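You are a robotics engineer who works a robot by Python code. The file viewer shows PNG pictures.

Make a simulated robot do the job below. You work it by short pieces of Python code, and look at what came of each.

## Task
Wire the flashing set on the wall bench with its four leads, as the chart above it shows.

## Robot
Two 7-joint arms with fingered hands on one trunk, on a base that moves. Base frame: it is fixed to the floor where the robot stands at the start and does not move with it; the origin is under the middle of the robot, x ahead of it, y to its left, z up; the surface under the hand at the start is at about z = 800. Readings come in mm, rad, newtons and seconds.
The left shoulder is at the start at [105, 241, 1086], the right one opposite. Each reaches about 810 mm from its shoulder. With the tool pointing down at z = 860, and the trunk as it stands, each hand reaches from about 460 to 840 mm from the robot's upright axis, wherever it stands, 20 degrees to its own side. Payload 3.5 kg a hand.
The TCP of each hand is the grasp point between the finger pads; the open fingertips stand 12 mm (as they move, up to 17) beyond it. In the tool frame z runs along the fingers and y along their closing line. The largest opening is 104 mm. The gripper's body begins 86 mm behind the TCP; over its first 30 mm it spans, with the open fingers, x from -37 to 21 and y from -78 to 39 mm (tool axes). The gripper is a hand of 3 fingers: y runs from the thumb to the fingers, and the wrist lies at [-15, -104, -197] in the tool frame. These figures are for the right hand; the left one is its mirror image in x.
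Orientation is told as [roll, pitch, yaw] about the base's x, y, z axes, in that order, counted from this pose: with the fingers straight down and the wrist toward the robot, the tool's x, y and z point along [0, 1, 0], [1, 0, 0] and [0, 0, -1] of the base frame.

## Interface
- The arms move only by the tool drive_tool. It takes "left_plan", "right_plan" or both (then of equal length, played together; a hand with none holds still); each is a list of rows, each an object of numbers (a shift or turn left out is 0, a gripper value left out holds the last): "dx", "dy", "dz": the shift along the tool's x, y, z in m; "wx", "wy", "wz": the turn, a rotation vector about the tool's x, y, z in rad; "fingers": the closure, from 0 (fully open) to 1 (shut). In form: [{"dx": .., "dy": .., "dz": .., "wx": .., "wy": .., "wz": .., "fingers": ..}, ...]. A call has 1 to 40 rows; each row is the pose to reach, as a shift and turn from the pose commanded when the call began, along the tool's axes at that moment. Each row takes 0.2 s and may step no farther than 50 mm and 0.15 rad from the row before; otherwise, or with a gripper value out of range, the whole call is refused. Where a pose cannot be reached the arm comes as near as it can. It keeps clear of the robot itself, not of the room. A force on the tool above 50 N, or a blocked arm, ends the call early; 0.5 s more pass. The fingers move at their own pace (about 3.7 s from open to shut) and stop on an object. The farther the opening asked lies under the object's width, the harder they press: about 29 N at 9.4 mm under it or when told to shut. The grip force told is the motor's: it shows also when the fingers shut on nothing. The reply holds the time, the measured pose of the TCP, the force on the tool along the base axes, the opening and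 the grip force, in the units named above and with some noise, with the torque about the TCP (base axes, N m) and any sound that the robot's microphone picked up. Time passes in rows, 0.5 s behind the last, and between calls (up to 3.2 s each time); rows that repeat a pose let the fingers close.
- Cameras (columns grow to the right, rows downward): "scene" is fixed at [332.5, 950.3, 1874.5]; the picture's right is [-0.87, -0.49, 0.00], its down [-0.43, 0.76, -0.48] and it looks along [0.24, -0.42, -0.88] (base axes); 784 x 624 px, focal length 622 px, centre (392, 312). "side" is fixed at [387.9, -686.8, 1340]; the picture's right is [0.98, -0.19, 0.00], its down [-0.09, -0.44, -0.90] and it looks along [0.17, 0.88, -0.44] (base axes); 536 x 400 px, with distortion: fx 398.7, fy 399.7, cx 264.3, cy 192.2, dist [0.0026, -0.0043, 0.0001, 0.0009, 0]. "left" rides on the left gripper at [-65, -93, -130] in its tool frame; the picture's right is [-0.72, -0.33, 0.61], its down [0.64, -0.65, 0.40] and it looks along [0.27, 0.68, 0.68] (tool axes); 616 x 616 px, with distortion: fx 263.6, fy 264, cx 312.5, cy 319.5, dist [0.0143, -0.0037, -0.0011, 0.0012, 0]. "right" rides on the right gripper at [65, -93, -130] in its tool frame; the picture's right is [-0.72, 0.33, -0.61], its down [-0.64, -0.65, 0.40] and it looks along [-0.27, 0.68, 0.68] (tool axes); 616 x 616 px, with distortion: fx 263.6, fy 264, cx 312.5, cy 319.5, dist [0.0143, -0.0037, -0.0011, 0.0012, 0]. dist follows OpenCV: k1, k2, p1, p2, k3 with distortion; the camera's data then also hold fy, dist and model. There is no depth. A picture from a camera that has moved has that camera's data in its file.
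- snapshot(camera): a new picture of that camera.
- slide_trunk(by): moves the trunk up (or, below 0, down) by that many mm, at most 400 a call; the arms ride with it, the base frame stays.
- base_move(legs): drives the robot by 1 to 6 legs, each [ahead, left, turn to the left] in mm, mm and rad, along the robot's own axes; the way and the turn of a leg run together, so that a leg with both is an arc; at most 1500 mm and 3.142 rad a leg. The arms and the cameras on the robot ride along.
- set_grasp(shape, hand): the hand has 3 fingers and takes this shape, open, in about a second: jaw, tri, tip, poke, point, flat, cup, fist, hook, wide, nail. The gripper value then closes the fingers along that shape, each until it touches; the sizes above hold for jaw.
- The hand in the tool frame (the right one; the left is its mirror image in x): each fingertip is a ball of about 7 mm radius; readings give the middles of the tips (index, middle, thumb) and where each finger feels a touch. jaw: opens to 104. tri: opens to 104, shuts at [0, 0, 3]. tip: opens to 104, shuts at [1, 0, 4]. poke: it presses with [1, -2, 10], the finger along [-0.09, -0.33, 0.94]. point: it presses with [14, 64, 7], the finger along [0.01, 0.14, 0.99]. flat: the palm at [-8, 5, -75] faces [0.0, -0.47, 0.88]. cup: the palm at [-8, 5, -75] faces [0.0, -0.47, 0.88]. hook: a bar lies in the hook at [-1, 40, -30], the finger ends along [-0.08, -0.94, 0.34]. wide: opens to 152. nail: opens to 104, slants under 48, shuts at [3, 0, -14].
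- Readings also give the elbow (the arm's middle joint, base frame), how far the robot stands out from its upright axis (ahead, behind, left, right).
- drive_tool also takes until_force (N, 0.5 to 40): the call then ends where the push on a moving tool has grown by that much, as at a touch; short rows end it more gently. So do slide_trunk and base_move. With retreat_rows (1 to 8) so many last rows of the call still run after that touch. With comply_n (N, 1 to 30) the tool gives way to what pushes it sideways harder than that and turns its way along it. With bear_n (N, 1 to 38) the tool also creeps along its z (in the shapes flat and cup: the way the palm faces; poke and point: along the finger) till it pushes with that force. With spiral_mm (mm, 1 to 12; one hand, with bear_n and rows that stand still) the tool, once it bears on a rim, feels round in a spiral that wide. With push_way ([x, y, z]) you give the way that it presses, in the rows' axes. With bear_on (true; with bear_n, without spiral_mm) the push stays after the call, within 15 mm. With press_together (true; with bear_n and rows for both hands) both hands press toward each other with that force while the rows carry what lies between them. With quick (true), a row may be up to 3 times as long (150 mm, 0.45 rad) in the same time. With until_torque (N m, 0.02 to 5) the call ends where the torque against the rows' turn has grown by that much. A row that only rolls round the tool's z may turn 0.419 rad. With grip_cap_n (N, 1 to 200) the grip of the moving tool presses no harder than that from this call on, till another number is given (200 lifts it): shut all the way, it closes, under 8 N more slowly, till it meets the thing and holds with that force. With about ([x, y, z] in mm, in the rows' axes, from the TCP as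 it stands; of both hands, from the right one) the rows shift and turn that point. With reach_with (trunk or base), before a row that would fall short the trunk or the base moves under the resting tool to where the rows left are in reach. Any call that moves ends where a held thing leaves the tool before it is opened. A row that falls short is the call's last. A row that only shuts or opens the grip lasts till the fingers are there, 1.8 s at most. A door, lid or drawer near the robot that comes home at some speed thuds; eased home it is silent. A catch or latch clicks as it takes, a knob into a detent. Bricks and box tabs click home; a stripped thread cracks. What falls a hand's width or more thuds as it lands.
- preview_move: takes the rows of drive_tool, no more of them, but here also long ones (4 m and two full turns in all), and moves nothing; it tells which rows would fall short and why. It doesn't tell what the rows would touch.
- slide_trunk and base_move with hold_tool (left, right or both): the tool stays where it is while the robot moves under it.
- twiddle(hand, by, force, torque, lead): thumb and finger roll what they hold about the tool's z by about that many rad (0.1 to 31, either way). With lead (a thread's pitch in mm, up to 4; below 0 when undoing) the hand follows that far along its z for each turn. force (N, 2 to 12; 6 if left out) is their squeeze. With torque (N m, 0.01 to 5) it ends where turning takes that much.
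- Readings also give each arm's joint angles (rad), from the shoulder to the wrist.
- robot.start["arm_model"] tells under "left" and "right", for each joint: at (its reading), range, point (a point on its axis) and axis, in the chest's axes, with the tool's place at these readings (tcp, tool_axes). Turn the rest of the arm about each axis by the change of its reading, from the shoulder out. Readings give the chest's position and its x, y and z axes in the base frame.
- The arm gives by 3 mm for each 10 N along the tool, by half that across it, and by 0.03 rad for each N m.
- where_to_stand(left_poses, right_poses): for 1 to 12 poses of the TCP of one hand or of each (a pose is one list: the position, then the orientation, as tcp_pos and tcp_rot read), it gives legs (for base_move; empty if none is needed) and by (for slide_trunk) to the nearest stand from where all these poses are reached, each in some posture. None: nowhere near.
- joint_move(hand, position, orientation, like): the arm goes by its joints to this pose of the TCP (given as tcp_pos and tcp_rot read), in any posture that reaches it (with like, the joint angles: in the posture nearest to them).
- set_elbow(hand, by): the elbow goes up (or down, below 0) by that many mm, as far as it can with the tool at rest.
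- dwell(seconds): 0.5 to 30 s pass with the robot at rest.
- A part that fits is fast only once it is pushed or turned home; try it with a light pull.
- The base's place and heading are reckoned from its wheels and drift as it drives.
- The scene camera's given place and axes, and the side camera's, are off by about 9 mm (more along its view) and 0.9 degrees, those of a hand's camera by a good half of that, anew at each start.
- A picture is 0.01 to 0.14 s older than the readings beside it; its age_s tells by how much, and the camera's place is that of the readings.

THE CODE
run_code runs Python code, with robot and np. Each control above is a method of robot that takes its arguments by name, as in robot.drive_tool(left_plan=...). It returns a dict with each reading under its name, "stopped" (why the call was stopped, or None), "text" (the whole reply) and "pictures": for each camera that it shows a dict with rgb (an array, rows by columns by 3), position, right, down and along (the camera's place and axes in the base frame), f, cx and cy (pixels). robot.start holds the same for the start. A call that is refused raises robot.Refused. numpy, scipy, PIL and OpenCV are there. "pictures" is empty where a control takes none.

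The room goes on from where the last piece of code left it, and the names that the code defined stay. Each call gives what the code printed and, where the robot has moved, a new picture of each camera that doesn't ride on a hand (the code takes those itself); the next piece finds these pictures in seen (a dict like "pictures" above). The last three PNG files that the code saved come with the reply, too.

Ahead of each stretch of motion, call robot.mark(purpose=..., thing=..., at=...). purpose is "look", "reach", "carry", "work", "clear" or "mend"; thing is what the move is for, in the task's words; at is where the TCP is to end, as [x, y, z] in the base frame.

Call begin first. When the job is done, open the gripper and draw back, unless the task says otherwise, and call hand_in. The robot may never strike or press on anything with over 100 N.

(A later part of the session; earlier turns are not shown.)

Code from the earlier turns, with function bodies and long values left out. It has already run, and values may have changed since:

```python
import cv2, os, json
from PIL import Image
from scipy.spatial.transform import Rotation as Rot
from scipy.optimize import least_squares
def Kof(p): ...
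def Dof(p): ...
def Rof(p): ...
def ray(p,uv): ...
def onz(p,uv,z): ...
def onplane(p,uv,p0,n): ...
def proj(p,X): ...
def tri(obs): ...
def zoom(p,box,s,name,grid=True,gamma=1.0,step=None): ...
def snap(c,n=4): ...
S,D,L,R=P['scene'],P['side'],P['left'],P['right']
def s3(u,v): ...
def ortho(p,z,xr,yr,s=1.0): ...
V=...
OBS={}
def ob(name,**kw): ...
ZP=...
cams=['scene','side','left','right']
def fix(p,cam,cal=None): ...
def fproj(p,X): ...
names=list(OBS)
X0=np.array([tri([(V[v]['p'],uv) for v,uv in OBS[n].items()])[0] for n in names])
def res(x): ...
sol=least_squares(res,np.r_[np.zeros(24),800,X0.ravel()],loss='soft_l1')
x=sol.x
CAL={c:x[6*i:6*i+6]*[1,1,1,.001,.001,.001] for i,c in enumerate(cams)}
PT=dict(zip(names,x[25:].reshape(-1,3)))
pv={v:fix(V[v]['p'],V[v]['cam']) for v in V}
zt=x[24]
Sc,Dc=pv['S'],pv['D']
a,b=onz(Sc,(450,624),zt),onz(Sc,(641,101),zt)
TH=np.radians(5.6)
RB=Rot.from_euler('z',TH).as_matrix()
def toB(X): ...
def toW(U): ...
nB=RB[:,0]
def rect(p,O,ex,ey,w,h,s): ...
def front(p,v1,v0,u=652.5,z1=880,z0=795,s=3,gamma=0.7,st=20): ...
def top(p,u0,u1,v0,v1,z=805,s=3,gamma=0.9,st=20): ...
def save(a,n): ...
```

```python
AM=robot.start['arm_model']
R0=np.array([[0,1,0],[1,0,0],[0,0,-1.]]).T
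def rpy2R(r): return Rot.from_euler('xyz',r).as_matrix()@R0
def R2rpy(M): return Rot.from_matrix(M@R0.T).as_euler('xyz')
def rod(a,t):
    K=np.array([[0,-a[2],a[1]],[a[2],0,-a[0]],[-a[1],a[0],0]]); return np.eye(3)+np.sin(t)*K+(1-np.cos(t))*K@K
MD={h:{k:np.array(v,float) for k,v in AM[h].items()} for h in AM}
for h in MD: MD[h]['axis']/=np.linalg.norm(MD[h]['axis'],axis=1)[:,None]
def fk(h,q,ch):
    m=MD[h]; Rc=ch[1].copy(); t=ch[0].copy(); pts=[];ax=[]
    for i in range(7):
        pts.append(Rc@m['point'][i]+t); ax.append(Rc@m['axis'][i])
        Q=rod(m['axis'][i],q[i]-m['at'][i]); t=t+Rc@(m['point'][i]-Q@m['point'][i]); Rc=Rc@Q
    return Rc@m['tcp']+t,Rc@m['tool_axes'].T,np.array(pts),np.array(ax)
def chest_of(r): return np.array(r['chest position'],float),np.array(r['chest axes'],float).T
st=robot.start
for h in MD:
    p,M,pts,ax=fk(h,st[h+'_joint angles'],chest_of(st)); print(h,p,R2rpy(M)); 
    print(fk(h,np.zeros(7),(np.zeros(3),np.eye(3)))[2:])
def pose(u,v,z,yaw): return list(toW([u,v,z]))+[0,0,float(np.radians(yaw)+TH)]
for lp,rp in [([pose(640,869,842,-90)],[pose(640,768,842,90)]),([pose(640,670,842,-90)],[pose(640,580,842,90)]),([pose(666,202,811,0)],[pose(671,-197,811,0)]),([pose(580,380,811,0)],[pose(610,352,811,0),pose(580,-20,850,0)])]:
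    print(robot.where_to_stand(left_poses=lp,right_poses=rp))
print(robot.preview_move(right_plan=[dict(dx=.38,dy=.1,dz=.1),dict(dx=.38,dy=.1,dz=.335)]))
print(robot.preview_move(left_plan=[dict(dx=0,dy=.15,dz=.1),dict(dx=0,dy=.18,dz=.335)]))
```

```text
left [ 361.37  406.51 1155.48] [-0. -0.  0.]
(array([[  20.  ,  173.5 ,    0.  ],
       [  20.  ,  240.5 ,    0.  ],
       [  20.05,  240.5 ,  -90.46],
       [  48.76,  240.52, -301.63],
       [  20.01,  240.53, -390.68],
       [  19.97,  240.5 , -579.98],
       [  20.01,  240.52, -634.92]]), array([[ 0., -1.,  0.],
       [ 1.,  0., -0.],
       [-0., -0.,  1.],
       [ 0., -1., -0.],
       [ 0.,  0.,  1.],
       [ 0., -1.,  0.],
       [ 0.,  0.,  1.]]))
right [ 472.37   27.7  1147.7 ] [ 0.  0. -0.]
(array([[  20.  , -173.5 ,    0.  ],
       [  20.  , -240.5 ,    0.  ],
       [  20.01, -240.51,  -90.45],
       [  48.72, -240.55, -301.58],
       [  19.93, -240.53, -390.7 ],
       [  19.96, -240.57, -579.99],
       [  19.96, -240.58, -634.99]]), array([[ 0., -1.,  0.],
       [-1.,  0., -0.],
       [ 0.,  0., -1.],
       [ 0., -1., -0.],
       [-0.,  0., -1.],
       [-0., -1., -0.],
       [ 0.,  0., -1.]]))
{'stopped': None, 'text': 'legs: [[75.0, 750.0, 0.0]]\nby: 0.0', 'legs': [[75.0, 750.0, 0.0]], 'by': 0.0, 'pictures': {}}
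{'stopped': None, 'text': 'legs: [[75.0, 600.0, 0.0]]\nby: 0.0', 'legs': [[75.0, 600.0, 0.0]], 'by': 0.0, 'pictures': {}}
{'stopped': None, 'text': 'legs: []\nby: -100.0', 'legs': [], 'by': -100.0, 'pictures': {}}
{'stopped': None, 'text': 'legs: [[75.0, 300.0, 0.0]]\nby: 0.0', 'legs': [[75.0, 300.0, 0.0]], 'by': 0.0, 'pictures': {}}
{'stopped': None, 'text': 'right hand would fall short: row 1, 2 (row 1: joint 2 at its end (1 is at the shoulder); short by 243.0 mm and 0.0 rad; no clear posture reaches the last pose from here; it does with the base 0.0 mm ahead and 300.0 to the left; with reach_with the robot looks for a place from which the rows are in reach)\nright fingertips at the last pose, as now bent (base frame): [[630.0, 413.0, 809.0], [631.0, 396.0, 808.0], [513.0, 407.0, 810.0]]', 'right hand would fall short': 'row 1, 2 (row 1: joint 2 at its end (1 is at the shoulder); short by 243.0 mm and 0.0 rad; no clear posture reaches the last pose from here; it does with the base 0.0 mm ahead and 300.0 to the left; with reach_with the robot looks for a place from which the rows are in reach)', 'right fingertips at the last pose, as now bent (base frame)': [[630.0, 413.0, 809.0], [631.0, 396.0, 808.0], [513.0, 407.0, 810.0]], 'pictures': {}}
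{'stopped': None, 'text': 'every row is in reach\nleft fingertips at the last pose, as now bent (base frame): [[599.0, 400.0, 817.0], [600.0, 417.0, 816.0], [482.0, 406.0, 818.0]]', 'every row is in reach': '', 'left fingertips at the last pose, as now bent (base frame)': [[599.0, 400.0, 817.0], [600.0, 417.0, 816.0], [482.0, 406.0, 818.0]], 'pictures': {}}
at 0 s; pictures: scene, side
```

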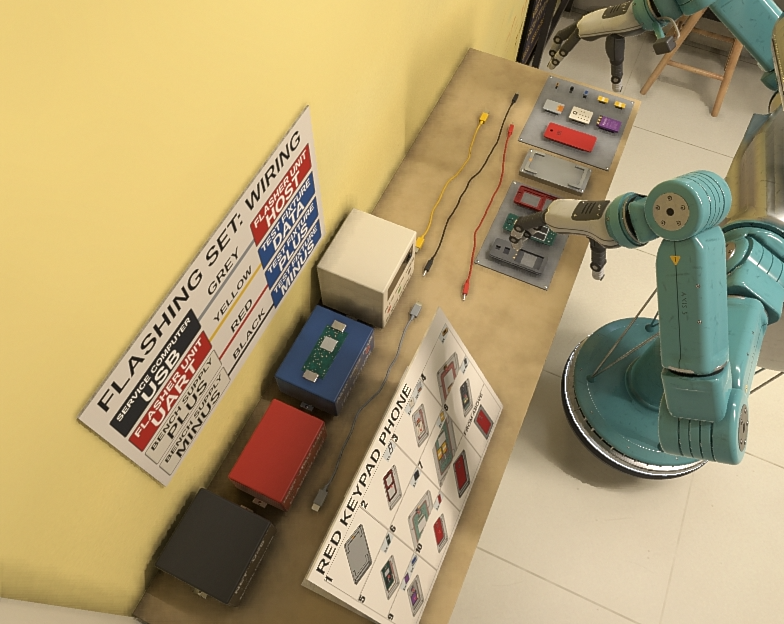

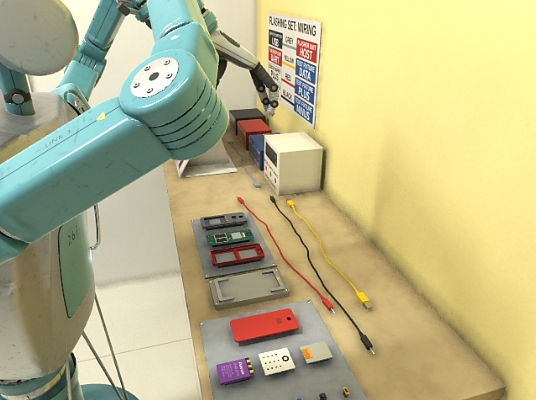

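```python
SG={'left':1,'right':-1}
def chestB(bu,bv,bow=0.24,lift=0,hd=0):
    Rz=rod([0,0,1],TH+np.radians(hd)); Ry=rod([0,1,0],bow); d=358.
    return toW([bu,bv,1090.9-d*np.cos(.2404)+lift])+Rz@Ry@np.array([0,0,d]),Rz@Ry
def swivel(h,pts):
    s,e,w=pts[1],pts[3],pts[5]; a=(w-s)/np.linalg.norm(w-s); up=np.array([0,0,1.])-a[2]*a; up/=np.linalg.norm(up); out=np.cross(up,a)*SG[h]
    return np.arctan2((e-s)@out,(e-s)@up)
_Z={h:fk(h,np.zeros(7),(np.zeros(3),np.eye(3))) for h in MD}
def wrap(a): return (a+np.pi)%(2*np.pi)-np.pi
def ik(h,p,M,ch,psi,flip=False):
    t0,M0,pt0,ax0=_Z[h]; wt=M0.T@(pt0[5]-t0); w=p+M@wt; s=ch[0]+ch[1]@pt0[1]
    a1=pt0[3]-pt0[1]; a2=pt0[5]-pt0[3]; l1,l2=np.linalg.norm(a1),np.linalg.norm(a2); d=np.linalg.norm(w-s)
    if d>l1+l2-1: return None
    q4=np.arccos((d*d-l1*l1-l2*l2)/(2*l1*l2))+np.arccos(a1@a2/l1/l2)
    a=(w-s)/d; up=np.array([0,0,1.])-a[2]*a; up/=np.linalg.norm(up); out=np.cross(up,a)*SG[h]; n=up*np.cos(psi)+out*np.sin(psi)
    Q4=rod([0,-1,0],q4); w0=a1+Q4@a2; w0/=np.linalg.norm(w0); n0=a1-(a1@w0)*w0; n0/=np.linalg.norm(n0)
    R3=ch[1].T@np.c_[a,n,np.cross(a,n)]@np.c_[w0,n0,np.cross(w0,n0)].T
    e=Rot.from_matrix(R3).as_euler('YXZ'); g=SG[h]; best=None
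    Rw=(ch[1]@R3@Q4).T@M@M0.T; f=Rot.from_matrix(Rw).as_euler('ZYZ')
    if (h=='right')!=flip: f=np.array([wrap(f[0]+np.pi),-f[1],wrap(f[2]+np.pi)])
    for ee in (e,np.array([wrap(e[0]+np.pi),wrap(np.pi-e[1]),wrap(e[2]+np.pi)])):
        q=np.array([-ee[0],g*ee[1],g*ee[2],q4,g*f[0],-f[1],g*f[2]]); m=margin(h,q)[:3].min()
        if best is None or m>best[0]: best=(m,q)
    return best[1]
def margin(h,q): r=MD[h]['range']; return np.minimum(q-r[:,0],r[:,1]-q)
def dbox(X,lo,hi):
    return np.linalg.norm(np.maximum(np.maximum(np.array(lo)-X,X-np.array(hi)),0),axis=-1)
def dcard(X):
    a=np.array([386,805.]);b=np.array([536,1060.]); q=X[:,[0,2]]; t=np.clip((q-a)@(b-a)/((b-a)@(b-a)),0,1)
    d=np.linalg.norm(q-a-t[:,None]*(b-a),axis=1); dv=np.maximum(np.maximum(465-X[:,1],X[:,1]-888),0); return np.hypot(d,dv)-3
def spheres(h,q,ch):
    p,M,pts,ax=fk(h,q,ch); g=-SG[h]; X=[];r=[];nm=[]
    def seg(a,b,ra,rb,n,k):
        for t in np.linspace(0,1,n): X.append(a+(b-a)*t); r.append(ra+(rb-ra)*t); nm.append(k)
    seg(pts[1],pts[3],58,52,7,'upper'); seg(pts[3]-ax[3]*22,pts[3]+ax[3]*22,54,54,2,'elbow'); seg(pts[4],pts[5],48,46,8,'fore'); seg(pts[5]-ax[5]*18,pts[5]+ax[5]*18,44,44,2,'wrist')
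    T=lambda x,y,z:p+M@np.array([g*x,y,z])
    seg(pts[5],T(-15,-62,-142),40,38,3,'flange'); seg(T(-10,-45,-118),T(-3,22,-78),30,19,5,'palm'); seg(T(70,-103,-141),T(70,-103,-141),24,24,1,'cam')
    seg(T(0,-38,-85),T(0,-22,-25),16,9,3,'thumb'); seg(T(-3,26,-65),T(-3,24,-25),14,9,3,'fing')
    return np.array(X),np.array(r),nm
def clear(h,q,ch):
    X,r,nm=spheres(h,q,ch); X=toB(X); out={}
    for k,d in dict(card=dcard(X),wall=790-X[:,0],side=1032-X[:,1],sup=dbox(X,[650,267,800],[782,413,937]),box=dbox(X,[650,455,800],[782,955,880])).items():
        i=np.argmin(d-r); out[k]=(int((d-r)[i]),nm[i])
    return out
def PM(u,v,z,yaw): return toW([u,v,z]),rpy2R([0,0,np.radians(yaw)+TH])
def scan(h,pz,ch,ps=(0,30,45,60,75,90,120),flip=False):
    p,M=PM(*pz)
    for a in ps:
        q=ik(h,p,M,ch,np.radians(a),flip)
        if q is None: print(h,pz,'out of reach'); return
        c=clear(h,q,ch); print(h,pz,a,q,'m%.2f'%margin(h,q).min(),toB(fk(h,q,ch)[2][3]).round(),{k:v for k,v in c.items() if v[0]<50})
for h in MD:
    p,M,pts,ax=fk(h,st[h+'_joint angles'],chest_of(st)); print(np.degrees(swivel(h,pts)),ik(h,p,M,chest_of(st),swivel(h,pts)))
for bow,lift,bu in [(0.24,0,130),(0.5,0,110),(0,250,200)]:
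    print('---',bow,lift,bu)
    scan('right',(635,580,842,90),chestB(bu,620,bow,lift))
    scan('right',(671,-197,811,0),chestB(bu,0,bow,lift))
```

```text
124.87263530297552 [ 0.6   1.7   0.63  2.03  1.84 -1.81  0.55]
88.58003806765258 [ 2.26  0.09 -1.18  1.59 -1.77  1.95 -1.72]
--- 0.24 0 130
right (635, 580, 842, 90) 0 [ 2.52 -0.17 -3.    1.69  1.07  0.73  0.92] m-0.43 [ 478.  436. 1257.] {'card': (35, 'fore'), 'box': (2, 'fing')}
right (635, 580, 842, 90) 30 [ 2.4   0.18 -2.63  1.69  0.26  0.48  1.48] m-0.06 [ 498.  339. 1231.] {'card': (37, 'cam'), 'box': (2, 'fing')}
right (635, 580, 842, 90) 45 [ 2.28  0.33 -2.42  1.69 -0.3   0.48  1.92] m0.15 [ 504.  299. 1199.] {'card': (36, 'cam'), 'box': (2, 'fing')}
right (635, 580, 842, 90) 60 [ 2.13  0.46 -2.17  1.69 -0.76  0.58  2.27] m0.39 [ 506.  267. 1159.] {'card': (36, 'cam'), 'box': (2, 'fing')}
right (635, 580, 842, 90) 75 [ 1.94  0.54 -1.9   1.69 -1.09  0.75  2.46] m0.54 [ 506.  247. 1112.] {'card': (36, 'cam'), 'box': (2, 'fing')}
right (635, 580, 842, 90) 90 [ 1.72  0.58 -1.6   1.69 -1.32  0.93  2.56] m0.44 [ 502.  239. 1061.] {'card': (37, 'cam'), 'box': (2, 'fing')}
right (635, 580, 842, 90) 120 [ 1.3   0.48 -1.02  1.69 -1.67  1.34  2.6 ] m0.41 [485. 262. 963.] {'card': (37, 'cam'), 'sup': (40, 'fore'), 'box': (2, 'fing')}
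right (671, -197, 811, 0) 0 [ 2.57 -0.06 -3.08  2.09 -3.01  0.41 -0.05] m-0.52 [ 473. -220. 1272.] {}
right (671, -197, 811, 0) 30 [ 2.48  0.36 -2.77  2.09 -2.45  0.61 -0.95] m-0.21 [ 476. -338. 1241.] {}
right (671, -197, 811, 0) 45 [ 2.37  0.56 -2.58  2.09 -2.36  0.77 -1.22] m-0.02 [ 472. -387. 1205.] {}
right (671, -197, 811, 0) 60 [ 2.19  0.73 -2.33  2.09 -2.34  0.94 -1.44] m0.23 [ 464. -425. 1157.] {}
right (671, -197, 811, 0) 75 [ 1.94  0.85 -2.    2.09 -2.35  1.1  -1.63] m0.43 [ 453. -450. 1102.] {}
right (671, -197, 811, 0) 90 [ 1.61  0.9  -1.6   2.09 -2.4   1.27 -1.81] m0.43 [ 440. -459. 1043.] {}
right (671, -197, 811, 0) 120 [ 1.    0.75 -0.85  2.09 -2.58  1.55 -2.19] m0.28 [ 410. -430.  928.] {}
--- 0.5 0 110
right (635, 580, 842, 90) 0 [ 3.01 -0.16 -2.93  1.99  1.18  0.68  0.82] m-0.36 [ 498.  434. 1270.] {'card': (37, 'cam'), 'box': (2, 'fing')}
right (635, 580, 842, 90) 30 [ 2.85  0.23 -2.61  1.99  0.31  0.36  1.5 ] m-0.04 [ 527.  324. 1240.] {'card': (37, 'cam'), 'box': (2, 'fing')}
right (635, 580, 842, 90) 45 [ 2.72  0.4  -2.41  1.99 -0.43  0.37  2.15] m0.15 [ 538.  278. 1204.] {'card': (36, 'cam'), 'box': (2, 'fing')}
right (635, 580, 842, 90) 60 [ 2.55  0.55 -2.18  1.99 -0.93  0.52  2.56] m0.39 [ 547.  243. 1157.] {'card': (37, 'cam'), 'box': (2, 'fing')}
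right (635, 580, 842, 90) 75 [ 2.32  0.64 -1.9   1.99 -1.22  0.72  2.75] m0.26 [ 552.  221. 1102.] {'card': (37, 'cam'), 'box': (2, 'fing')}
right (635, 580, 842, 90) 90 [ 2.05  0.68 -1.58  1.99 -1.4   0.94  2.82] m0.18 [ 552.  213. 1043.] {'card': (37, 'cam'), 'box': (2, 'fing')}
right (635, 580, 842, 90) 120 [ 1.56  0.55 -0.98  1.99 -1.67  1.39  2.84] m0.16 [542. 242. 930.] {'card': (37, 'cam'), 'sup': (10, 'fore'), 'box': (2, 'fing')}
right (671, -197, 811, 0) 0 [ 3.03 -0.06 -3.05  2.37 -3.01  0.49 -0.04] m-0.49 [ 494. -220. 1279.] {}
right (671, -197, 811, 0) 30 [-0.21  2.75  0.34  2.37 -2.46  0.7  -0.87] m-0.18 [ 503. -348. 1245.] {}
right (671, -197, 811, 0) 45 [-0.32  2.53  0.51  2.37 -2.35  0.87 -1.13] m0.03 [ 503. -402. 1204.] {}
right (671, -197, 811, 0) 60 [-0.5   2.34  0.75  2.37 -2.31  1.05 -1.34] m0.14 [ 499. -443. 1152.] {}
right (671, -197, 811, 0) 75 [ 2.35  0.94 -2.05  2.37 -2.31  1.24 -1.53] m0.14 [ 493. -469. 1090.] {}
right (671, -197, 811, 0) 90 [ 1.95  1.   -1.6   2.37 -2.35  1.42 -1.7 ] m0.14 [ 484. -479. 1024.] {}
right (671, -197, 811, 0) 120 [ 1.23  0.82 -0.78  2.37 -2.52  1.75 -2.08] m0.14 [ 462. -447.  897.] {}
--- 0 250 200
right (635, 580, 842, 90) 0 [ 1.42 -0.22  3.11  0.97  1.2   0.68  0.74] m-0.54 [ 507.  444. 1278.] {'card': (37, 'cam'), 'box': (2, 'fing')}
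right (635, 580, 842, 90) 30 [ 1.37  0.01 -2.71  0.97  0.49  0.49  1.04] m-0.14 [ 510.  388. 1266.] {'card': (37, 'cam'), 'box': (2, 'fing')}
right (635, 580, 842, 90) 45 [ 1.31  0.11 -2.47  0.97  0.02  0.46  1.31] m0.09 [ 506.  364. 1251.] {'card': (37, 'cam'), 'box': (2, 'fing')}
right (635, 580, 842, 90) 60 [ 1.22  0.19 -2.22  0.97 -0.45  0.49  1.58] m0.34 [ 497.  344. 1233.] {'card': (37, 'cam'), 'box': (2, 'fing')}
right (635, 580, 842, 90) 75 [ 1.12  0.25 -1.97  0.97 -0.86  0.57  1.78] m0.60 [ 484.  330. 1211.] {'card': (35, 'fore'), 'box': (2, 'fing')}
right (635, 580, 842, 90) 90 [ 1.    0.28 -1.7   0.97 -1.18  0.67  1.89] m0.68 [ 469.  323. 1188.] {'card': (30, 'fore'), 'box': (2, 'fing')}
right (635, 580, 842, 90) 120 [ 0.76  0.25 -1.17  0.97 -1.67  0.92  1.94] m0.65 [ 435.  330. 1143.] {'card': (14, 'fore'), 'box': (2, 'fing')}
right (671, -197, 811, 0) 0 [ 1.44 -0.08  3.13  1.35 -3.05  0.56 -0.01] m-0.57 [ 514. -216. 1283.] {}
right (671, -197, 811, 0) 30 [ 1.38  0.23 -2.73  1.35 -2.94  0.61 -0.62] m-0.16 [ 506. -297. 1268.] {}
right (671, -197, 811, 0) 45 [ 1.29  0.36 -2.49  1.35 -2.91  0.65 -0.9 ] m-0.05 [ 491. -331. 1250.] {}
right (671, -197, 811, 0) 60 [ 1.17  0.47 -2.23  1.35 -2.9   0.69 -1.17] m-0.04 [ 470. -358. 1227.] {}
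right (671, -197, 811, 0) 75 [ 1.01  0.55 -1.95  1.35 -2.91  0.73 -1.42] m-0.04 [ 444. -376. 1199.] {}
right (671, -197, 811, 0) 90 [ 0.83  0.59 -1.64  1.35 -2.93  0.77 -1.67] m-0.07 [ 416. -384. 1170.] {}
right (671, -197, 811, 0) 120 [ 0.47  0.51 -1.03  1.35 -3.    0.83 -2.13] m-0.14 [ 359. -367. 1114.] {}
at 0 s; pictures: none, as the robot has not moved
```

```python
def spheres(h,q,ch):
    p,M,pts,ax=fk(h,q,ch); g=-SG[h]; X=[];r=[];nm=[]
    def seg(a,b,ra,rb,n,k):
        for t in np.linspace(0,1,n): X.append(a+(b-a)*t); r.append(ra+(rb-ra)*t); nm.append(k)
    seg(pts[1],pts[3],56,48,7,'upper'); seg(pts[3]-ax[3]*22,pts[3]+ax[3]*22,52,52,2,'elbow'); seg(pts[4],pts[5],42,38,8,'fore'); seg(pts[5]-ax[5]*16,pts[5]+ax[5]*16,36,36,2,'wrist')
    T=lambda x,y,z:p+M@np.array([g*x,y,z])
    seg(pts[5],T(-15,-62,-142),34,34,3,'flange'); seg(T(-10,-45,-118),T(-8,15,-82),28,22,5,'palm'); seg(T(68,-100,-138),T(68,-100,-138),22,22,1,'cam')
    seg(T(3,-38,-85),T(0,-22,-25),16,9,3,'thumb'); seg(T(3,26,-65),T(3,24,-25),12,9,3,'fing')
    return np.array(X),np.array(r),nm
def PM(u,v,z,yaw,tilt=0,h='right'):
    # tilt: hand leans back toward the cable side
    return toW([u,v,z]),rpy2R([0,0,np.radians(yaw)+TH])@rod([0,1,0],SG[h]*np.radians(tilt))
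def scan(h,pz,ch,ps=(60,90,120),flip=True):
    p,M=PM(*pz,h=h)
    for a in ps:
        q=ik(h,p,M,ch,np.radians(a),flip)
        if q is None: print(h,pz,'out of reach'); return
        c=clear(h,q,ch); print(h[0],pz,a,q,'m%.2f'%margin(h,q).min(),toB(fk(h,q,ch)[2][3]).round(),{k:v for k,v in c.items() if v[0]<45 and v[1] not in('fing','thumb')})
for lift,bu in [(200,200),(260,210),(320,220)]:
    print('---',lift,bu)
    scan('right',(609,352,811,0),chestB(bu,380,0,lift))
    scan('left',(575,380,811,0),chestB(bu,300,0,lift))
    scan('left',(634,869,842,-90),chestB(bu,530,0,lift))
    scan('left',(615,869,842,-90),chestB(bu,530,0,lift))
    scan('right',(615,768,842,90),chestB(bu,560,0,lift,20))
    scan('left',(615,670,842,-90),chestB(bu,530,0,lift))
    scan('left',(615,531,842,-90),chestB(bu,220,0,lift))
```

```text
--- 200 200
r (609, 352, 811, 0) 60 [ 1.35  0.04 -2.39  1.56  0.51 -1.04  2.23] m0.18 [ 510.  148. 1215.] {'card': (30, 'cam')}
r (609, 352, 811, 0) 90 [ 1.06  0.24 -1.96  1.56  0.32 -1.2   1.85] m0.61 [ 476.   94. 1145.] {'card': (30, 'cam')}
r (609, 352, 811, 0) 120 [ 0.7   0.29 -1.47  1.56  0.08 -1.28  1.45] m0.69 [ 413.   81. 1075.] {'card': (30, 'cam')}
l (575, 380, 811, 0) 60 [ 1.35  0.19 -2.43  1.77 -2.78  1.13 -0.83] m0.08 [ 508.  579. 1216.] {'card': (3, 'fore')}
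l (575, 380, 811, 0) 90 [ 1.02  0.42 -1.97  1.77 -2.94  1.25 -1.26] m-0.08 [ 459.  640. 1143.] {'card': (2, 'fore')}
l (575, 380, 811, 0) 120 [ 0.6   0.47 -1.43  1.77 -3.13  1.29 -1.7 ] m-0.26 [ 381.  653. 1071.] {'card': (7, 'fore')}
l (634, 869, 842, -90) 60 [ 1.21  0.81 -1.98  0.95 -0.56  0.98  1.19] m0.59 [ 428.  971. 1211.] {'side': (0, 'fore')}
l (634, 869, 842, -90) 90 [ 0.88  0.82 -1.26  0.95 -1.12  1.16  1.38] m0.85 [ 399.  973. 1164.] {'side': (-2, 'fore')}
l (634, 869, 842, -90) 120 [ 0.62  0.69 -0.61  0.95 -1.6   1.4   1.43] m0.61 [ 381.  949. 1117.] {'card': (41, 'fore'), 'side': (9, 'wrist')}
l (615, 869, 842, -90) 60 [ 1.22  0.88 -1.99  1.08 -0.6   0.92  1.22] m0.58 [ 415.  987. 1218.] {'side': (-12, 'elbow')}
l (615, 869, 842, -90) 90 [ 0.81  0.89 -1.21  1.08 -1.15  1.13  1.43] m0.88 [ 380.  988. 1164.] {'side': (-13, 'elbow')}
l (615, 869, 842, -90) 120 [ 0.53  0.73 -0.55  1.08 -1.61  1.4   1.48] m0.61 [ 360.  960. 1110.] {'side': (6, 'elbow')}
r (615, 768, 842, 90) 60 [ 1.35  0.02 -2.26  1.06  2.12 -0.24 -0.52] m0.31 [ 568.  456. 1217.] {'card': (25, 'cam')}
r (615, 768, 842, 90) 90 [ 1.12  0.13 -1.78  1.06  1.51 -0.51 -0.34] m0.53 [ 558.  424. 1164.] {'card': (25, 'cam')}
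r (615, 768, 842, 90) 120 [ 0.87  0.12 -1.29  1.06  1.15 -0.77 -0.45] m0.52 [ 525.  414. 1111.] {'card': (-5, 'fore')}
l (615, 670, 842, -90) 60 [ 1.37  0.56 -2.2   1.36 -0.65  0.49  1.65] m0.37 [ 479.  912. 1230.] {'card': (23, 'fore')}
l (615, 670, 842, -90) 90 [ 1.    0.66 -1.56  1.36 -1.31  0.77  1.97] m1.00 [ 435.  933. 1163.] {'card': (-9, 'fore')}
l (615, 670, 842, -90) 120 [ 0.63  0.56 -0.93  1.36 -1.73  1.11  1.99] m0.89 [ 392.  911. 1095.] {'card': (-35, 'fore')}
l (615, 531, 842, -90) 60 [ 1.25  0.86 -2.03  1.16 -0.6   0.84  1.28] m0.54 [ 421.  673. 1222.] {'card': (6, 'fore')}
l (615, 531, 842, -90) 90 [ 0.83  0.88 -1.25  1.16 -1.17  1.07  1.51] m0.94 [ 383.  676. 1164.] {'card': (-18, 'fore')}
l (615, 531, 842, -90) 120 [ 0.52  0.71 -0.58  1.16 -1.62  1.36  1.56] m0.65 [ 358.  646. 1106.] {'card': (-34, 'fore')}
--- 260 210
r (609, 352, 811, 0) 60 [ 1.19 -0.03 -2.45  1.35  0.44 -0.97  2.28] m0.11 [ 502.  166. 1230.] {'card': (30, 'cam')}
r (609, 352, 811, 0) 90 [ 0.95  0.17 -2.01  1.35  0.23 -1.08  1.91] m0.55 [ 468.  115. 1175.] {'card': (30, 'cam')}
r (609, 352, 811, 0) 120 [ 0.63  0.23 -1.53  1.35 -0.   -1.12  1.53] m0.63 [ 409.   99. 1120.] {'card': (30, 'cam')}
l (575, 380, 811, 0) 60 [ 1.2   0.13 -2.47  1.57 -2.87  1.07 -0.78] m-0.00 [ 502.  562. 1230.] {'card': (8, 'fore')}
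l (575, 380, 811, 0) 90 [ 0.91  0.35 -2.02  1.57 -3.04  1.14 -1.2 ] m-0.18 [ 454.  621. 1173.] {'card': (8, 'fore')}
l (575, 380, 811, 0) 120 [ 0.54  0.42 -1.49  1.57  3.06  1.15 -1.62] m-0.20 [ 379.  637. 1116.] {'card': (13, 'fore')}
l (634, 869, 842, -90) 60 [ 1.02  0.68 -1.88  0.68 -0.53  1.02  1.05] m0.64 [ 440.  939. 1222.] {'side': (11, 'wrist')}
l (634, 869, 842, -90) 90 [ 0.81  0.68 -1.25  0.68 -1.09  1.15  1.19] m0.64 [ 418.  939. 1193.] {'side': (10, 'wrist')}
l (634, 869, 842, -90) 120 [ 0.64  0.58 -0.65  0.68 -1.59  1.32  1.23] m0.64 [ 404.  922. 1165.] {'card': (34, 'fore'), 'side': (10, 'wrist')}
l (615, 869, 842, -90) 60 [ 1.02  0.77 -1.88  0.85 -0.56  0.94  1.08] m0.69 [ 427.  961. 1231.] {'side': (6, 'fore')}
l (615, 869, 842, -90) 90 [ 0.74  0.76 -1.2   0.85 -1.13  1.1   1.25] m0.82 [ 397.  960. 1193.] {'side': (7, 'fore')}
l (615, 869, 842, -90) 120 [ 0.53  0.63 -0.58  0.85 -1.62  1.32  1.3 ] m0.69 [ 378.  936. 1155.] {'card': (38, 'fore'), 'side': (10, 'wrist')}
r (615, 768, 842, 90) 60 [ 1.18 -0.08 -2.3   0.8   2.51 -0.24 -0.95] m0.26 [ 549.  474. 1229.] {'card': (25, 'cam')}
r (615, 768, 842, 90) 90 [ 1.    0.02 -1.82  0.8   1.71 -0.42 -0.62] m0.42 [ 539.  448. 1193.] {'card': (25, 'cam')}
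r (615, 768, 842, 90) 120 [ 0.81  0.02 -1.33  0.8   1.26 -0.63 -0.65] m0.42 [ 513.  439. 1158.] {'card': (8, 'fore')}
l (615, 670, 842, -90) 60 [ 1.2   0.49 -2.17  1.18 -0.55  0.48  1.47] m0.40 [ 482.  892. 1246.] {'card': (24, 'cam')}
l (615, 670, 842, -90) 90 [ 0.89  0.57 -1.56  1.18 -1.26  0.72  1.8 ] m0.98 [ 439.  910. 1192.] {'card': (0, 'fore')}
l (615, 670, 842, -90) 120 [ 0.58  0.49 -0.96  1.18 -1.71  1.02  1.83] m0.89 [ 396.  891. 1138.] {'card': (-31, 'fore')}
l (615, 531, 842, -90) 60 [ 1.06  0.76 -1.93  0.95 -0.57  0.85  1.14] m0.64 [ 431.  649. 1236.] {'card': (10, 'fore')}
l (615, 531, 842, -90) 90 [ 0.74  0.76 -1.24  0.95 -1.15  1.04  1.34] m0.91 [ 397.  650. 1193.] {'card': (-8, 'fore')}
l (615, 531, 842, -90) 120 [ 0.5   0.63 -0.61  0.95 -1.63  1.28  1.39] m0.73 [ 373.  624. 1150.] {'card': (-26, 'fore')}
--- 320 220
r (609, 352, 811, 0) 60 [ 1.01 -0.1  -2.51  1.07  0.39 -0.86  2.31] m0.05 [ 480.  187. 1243.] {'card': (30, 'cam')}
r (609, 352, 811, 0) 90 [ 0.82  0.07 -2.06  1.07  0.15 -0.93  1.97] m0.47 [ 452.  145. 1205.] {'card': (30, 'cam')}
r (609, 352, 811, 0) 120 [ 0.57  0.13 -1.57  1.07 -0.09 -0.94  1.63] m0.53 [ 404.  129. 1167.] {'card': (30, 'cam')}
l (575, 380, 811, 0) 60 [ 1.03  0.06 -2.51  1.31 -2.93  0.97 -0.73] m-0.07 [ 487.  542. 1246.] {'card': (16, 'fore')}
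l (575, 380, 811, 0) 90 [ 0.8   0.26 -2.05  1.31 -3.12  1.01 -1.12] m-0.26 [ 444.  594. 1203.] {'card': (14, 'fore')}
l (575, 380, 811, 0) 120 [ 0.48  0.33 -1.53  1.31  2.96  0.99 -1.51] m-0.10 [ 378.  611. 1161.] {'card': (19, 'fore')}
left (634, 869, 842, -90) out of reach
left (615, 869, 842, -90) out of reach
right (615, 768, 842, 90) out of reach
l (615, 670, 842, -90) 60 [ 1.02  0.38 -2.13  0.91 -0.4   0.53  1.25] m0.43 [ 479.  861. 1258.] {'card': (24, 'cam')}
l (615, 670, 842, -90) 90 [ 0.79  0.45 -1.56  0.91 -1.12  0.69  1.55] m0.85 [ 443.  875. 1222.] {'card': (8, 'fore')}
l (615, 670, 842, -90) 120 [ 0.56  0.38 -0.99  0.91 -1.63  0.93  1.61] m0.78 [ 407.  860. 1185.] {'card': (-13, 'fore')}
l (615, 531, 842, -90) 60 [ 0.87  0.57 -1.84  0.56 -0.49  0.95  0.96] m0.53 [ 440.  600. 1242.] {'card': (13, 'fore')}
l (615, 531, 842, -90) 90 [ 0.71  0.57 -1.24  0.56 -1.06  1.06  1.08] m0.53 [ 422.  600. 1222.] {'card': (1, 'fore')}
l (615, 531, 842, -90) 120 [ 0.58  0.49 -0.67  0.56 -1.58  1.2   1.12] m0.53 [ 408.  586. 1203.] {'card': (-8, 'fore')}
at 0 s; pictures: none, as the robot has not moved
```

```python
FL={'left':False,'right':True}
def score(h,pzs,ch,ps=(65,95)):
    best=999;mm=9
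    for pz in pzs:
        p,M=PM(*pz,h=h)
        for a in ps:
            q=ik(h,p,M,ch,np.radians(a),FL[h])
            if q is None or q[3]<0.6: return -999,None
            m=margin(h,q).min()
            if m<0.1: return -998,None
            X,r,nm=spheres(h,q,ch); X=toB(X); n=17
            best=min(best,(dcard(X)-r)[:n].min(),(1032-X[:,1]-r)[:13].min())
    return best,None
import itertools
for lift in (150,220,290,360):
  for tilt in (0,-8):
    out=[]
    for h,v in [('left',869),('right',768),('left',670),('right',580),('left',531)]:
        y=-90*SG[h]; c=[]
        for bv in range(v-450,min(v+120,640),40):
            for hd in (0,10,20,30):
                hd=-hd*SG[h]
                s,_=score(h,[(618,v,844,y,tilt),(636,v,844,y,tilt)],chestB(200,bv,0,lift,hd)); c.append((round(s),bv,hd))
        c.sort(reverse=True); out.append((v,c[0],max(k for k in c if abs(k[2])<=10)))
    print(lift,tilt,out)
```

```text
150 0 [(869, (23, 419, -20), (22, 419, -10)), (768, (54, 598, 30), (13, 638, 10)), (670, (-11, 580, -10), (-11, 580, -10)), (580, (58, 450, 30), (51, 450, 10)), (531, (9, 601, -30), (-3, 521, -10))]
150 -8 [(869, (21, 459, -10), (21, 459, -10)), (768, (49, 598, 30), (4, 598, 10)), (670, (-3, 580, -10), (-3, 580, -10)), (580, (83, 410, 30), (70, 490, 10)), (531, (9, 601, -30), (0, 601, 0))]
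220 0 [(869, (24, 459, -10), (24, 459, -10)), (768, (51, 598, 30), (21, 638, 10)), (670, (0, 580, -20), (-1, 620, -10)), (580, (56, 410, 30), (45, 490, 10)), (531, (32, 601, -30), (19, 601, -10))]
220 -8 [(869, (28, 459, -20), (14, 499, -10)), (768, (50, 598, 30), (27, 638, 10)), (670, (13, 620, -10), (13, 620, -10)), (580, (80, 450, 30), (63, 490, 10)), (531, (32, 601, -30), (26, 601, -10))]
290 0 [(869, (28, 459, -30), (1, 539, -10)), (768, (46, 638, 30), (-999, 638, 10)), (670, (15, 620, -20), (13, 620, -10)), (580, (53, 450, 30), (38, 530, 10)), (531, (42, 601, -30), (22, 601, -10))]
290 -8 [(869, (28, 499, -30), (-5, 579, -10)), (768, (60, 638, 30), (-999, 638, 10)), (670, (31, 620, -20), (24, 620, -10)), (580, (74, 450, 30), (51, 570, 10)), (531, (56, 601, -30), (31, 561, -10))]
360 0 [(869, (-1, 579, -30), (-999, 619, 0)), (768, (-998, 638, 30), (-999, 638, 10)), (670, (28, 620, -30), (-998, 620, -10)), (580, (40, 610, 30), (-998, 610, 10)), (531, (33, 521, -30), (-998, 481, -10))]
360 -8 [(869, (-9, 619, -30), (-999, 619, 0)), (768, (-999, 638, 30), (-999, 638, 10)), (670, (43, 620, -30), (-999, 620, 0)), (580, (57, 610, 30), (-999, 610, 10)), (531, (48, 521, -30), (-999, 601, 0))]
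at 0 s; pictures: none, as the robot has not moved
```

```python
robot.mark(purpose='reach',thing='grey lead',at=[float(v) for v in toW([609,354,812])])
r=robot.set_grasp(shape='tip',hand='right'); print(r['text']); LAST=r
d=snap('side');s=snap('scene');rr=snap('right')
zoom(d,(190,10,300,130),8,'a.png');zoom(s,(520,0,700,120),7,'b.png');zoom(rr,(200,200,616,520),3,'c.png')
```

```text
time: 0.9
left_tcp_pos: [361.6, 406.0, 1155.0]
left_tcp_rot: [0.0, 0.0, -0.001]
left_contact_force: [0.3, -0.5, -0.4]
left_ft_torque: [-0.01, 0.02, 0.0]
left_width: 103.6
left_gripper_force: 0.1
left_shape: jaw
left_fingertips: [[-5.8, 59.1, 3.1], [10.7, 58.2, 4.5], [0.4, -58.7, 1.8]]
left_joint angles: [0.602, 1.702, 0.627, 2.028, 1.84, -1.815, 0.55]
left_elbow: [107.3, 538.6, 1145.2]
right_tcp_pos: [472.4, 26.7, 1147.3]
right_tcp_rot: [0.0, -0.001, 0.0]
right_contact_force: [0.9, 0.1, -0.6]
right_ft_torque: [0.02, 0.0, 0.01]
right_width: 98.5
right_gripper_force: 0.0
right_shape: tip
right_fingertips: [[0.1, 58.1, 3.1], [-8.5, -2.6, -42.1], [0.4, -58.8, 2.4]]
right_joint angles: [2.262, 0.093, -1.175, 1.593, -1.77, 1.946, -1.717]
right_elbow: [373.7, -242.3, 1229.4]
trunk travel left (down, up): [-185.0, 569.0]
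robot x, y, heading: [0.9, 0.7, 0.005]
stands out: [539.0, 240.0, 605.0, 307.0]
chest position: [86.1, 0.6, 1090.9]
chest axes: [[0.9712, 0.0, -0.2381], [0.0, 1.0, 0.0], [0.2381, 0.0, 0.9712]]
at 1 s; pictures: scene, side, a.png, b.png, c.png
```

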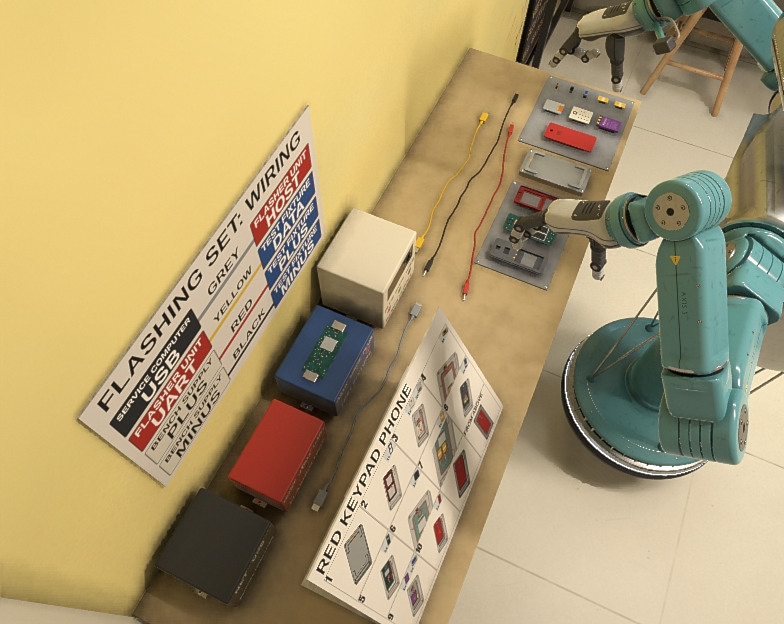

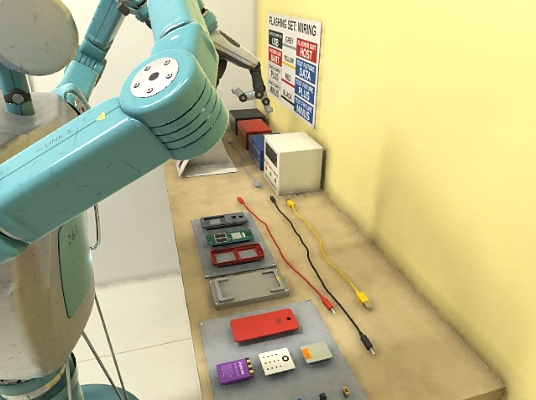

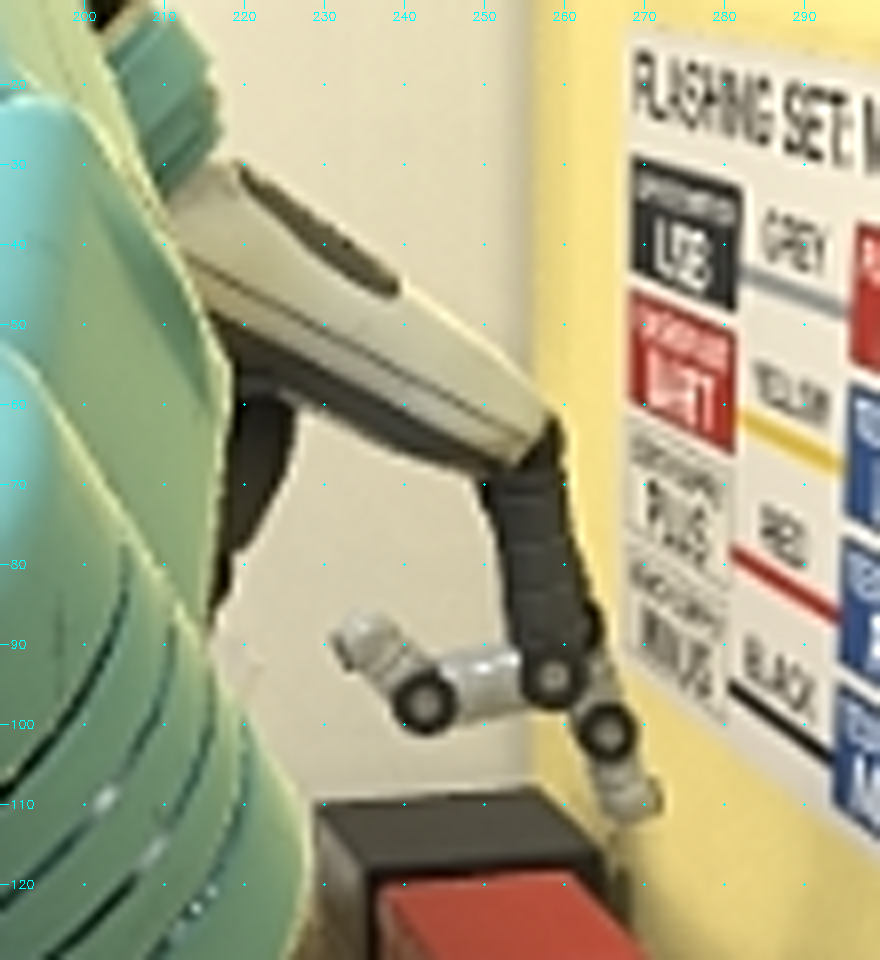

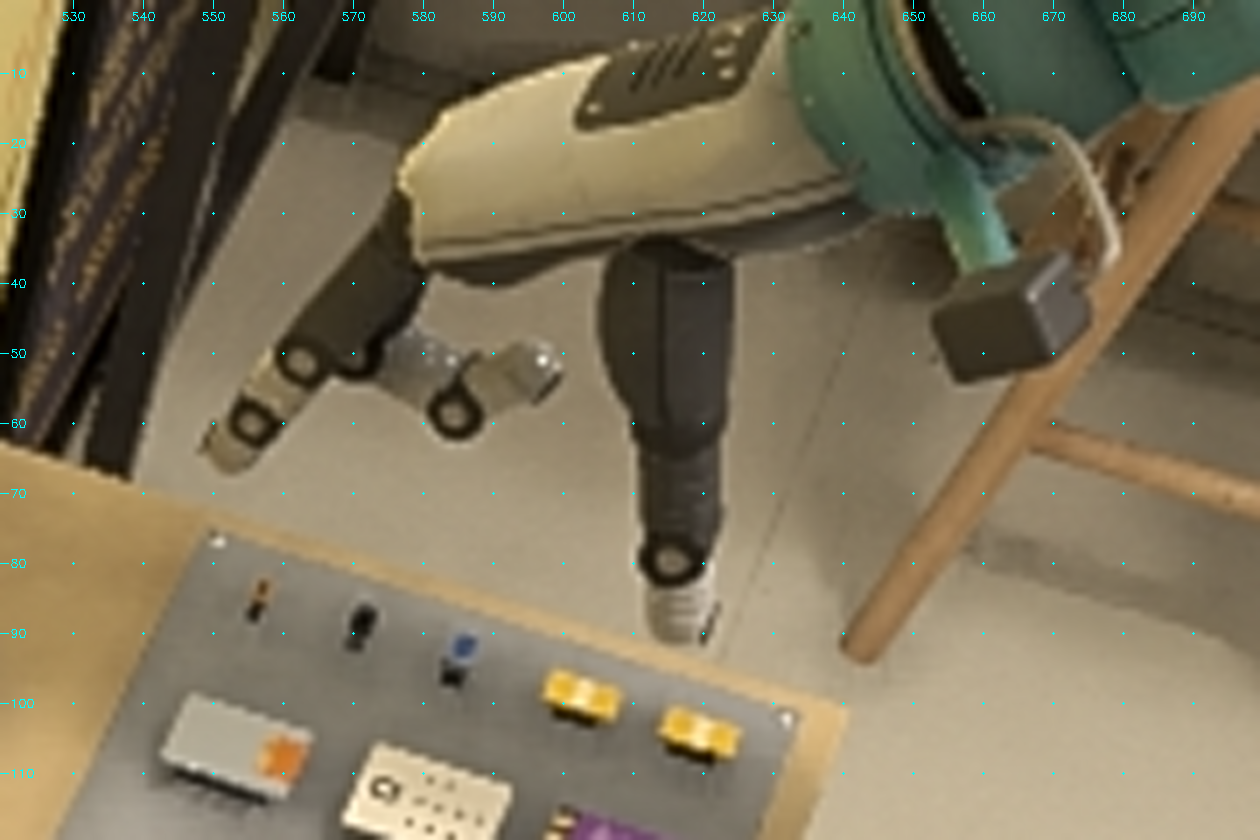

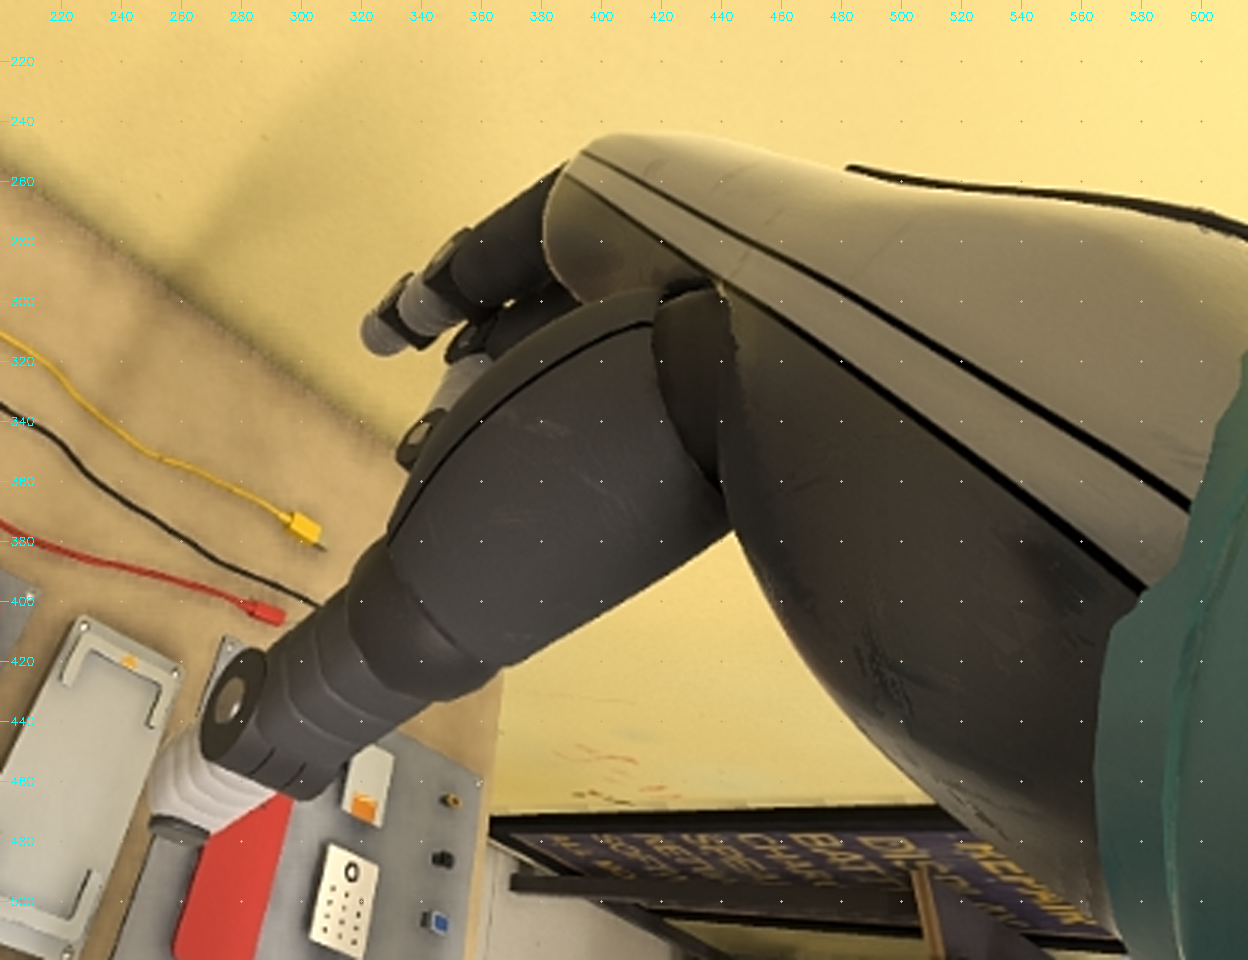

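```python
def tcp(h,r=None):
    r=r or LAST; return np.array(r[h+'_tcp_pos'],float),rpy2R(r[h+'_tcp_rot'])
def intool(p,h,r=None):
    t,M=tcp(h,r); q=dict(p); q['position']=M.T@(p['position']-t)
    for k in('right','down','along'): q[k]=M.T@p[k]
    return q
dt=intool(fix(d,'side'),'right');s_t=intool(fix(s,'scene'),'right');rt=intool(fix(rr,'right'),'right')
for X in r['right_fingertips']: print(X,fproj(dt,X),fproj(s_t,X),fproj(rt,X),fproj(intool(rr,'right'),X))
print('idx tip',tri([(dt,(268,109)),(s_t,(552.5,63.7)),(rt,(328,310))]))
print('mid tip',tri([(dt,(235,89.5)),(s_t,(595.5,52))]))
print('mid DIP',tri([(dt,(242.7,97.5)),(s_t,(584.5,58.3)),(rt,(339.5,346))]))
print('mid PIP',tri([(dt,(258.5,94)),(rt,(355,312))]))
print('idx DIP',tri([(dt,(265.3,100.8)),(s_t,(555.6,59.8)),(rt,(331.5,297))]))
print('fixture top',toB(onplane(pv['L0'],(323,348),toW([650,0,0]),nB)),toB(onplane(Dc,(246,131.5),toW([650,0,0]),nB)))
zoom(rr,(305,265,385,365),12,'a.png',gamma=0.55)
zoom(rr,(45,235,145,285),14,'b.png',gamma=0.8)
zoom(d,(310,280,385,360),14,'c.png')
```

```text
[0.1, 58.1, 3.1] [267.97 107.57] [552.59  61.02] [332.62 309.11] [333.95 313.62]
[-8.5, -2.6, -42.1] [234.78  84.93] [595.    48.31] [369.81 354.89] [371.17 361.17]
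[0.4, -58.8, 2.4] [203.72 110.5 ] [616.2   85.31] [270.58 458.15] [270.2  464.43]
idx tip (array([ 1.82, 57.49,  6.57]), [array([-0.5,  0.2]), array([-0.5, -0.3]), array([0.1, 0.1])])
mid tip (array([-11.08,  -3.97, -34.45]), [array([-0.7,  0.2]), array([-0.6, -0.4])])
mid DIP (array([ -4.47,   9.81, -19.18]), [array([-0.8, -0.3]), array([-1.3,  0.3]), array([1.4, 1.6])])
mid PIP (array([ -3.41,  40.15, -23.4 ]), [array([ 0.1, -0.1]), array([-0.2,  0.2])])
idx DIP (array([ 9.43, 53.58, -7.85]), [array([-0.7, -0.3]), array([-1.2, -0. ]), array([0.4, 1.6])])
fixture top [650.   453.23 870.15] [650.   640.57 875.45]
at 1 s; pictures: a.png, b.png, c.png
```

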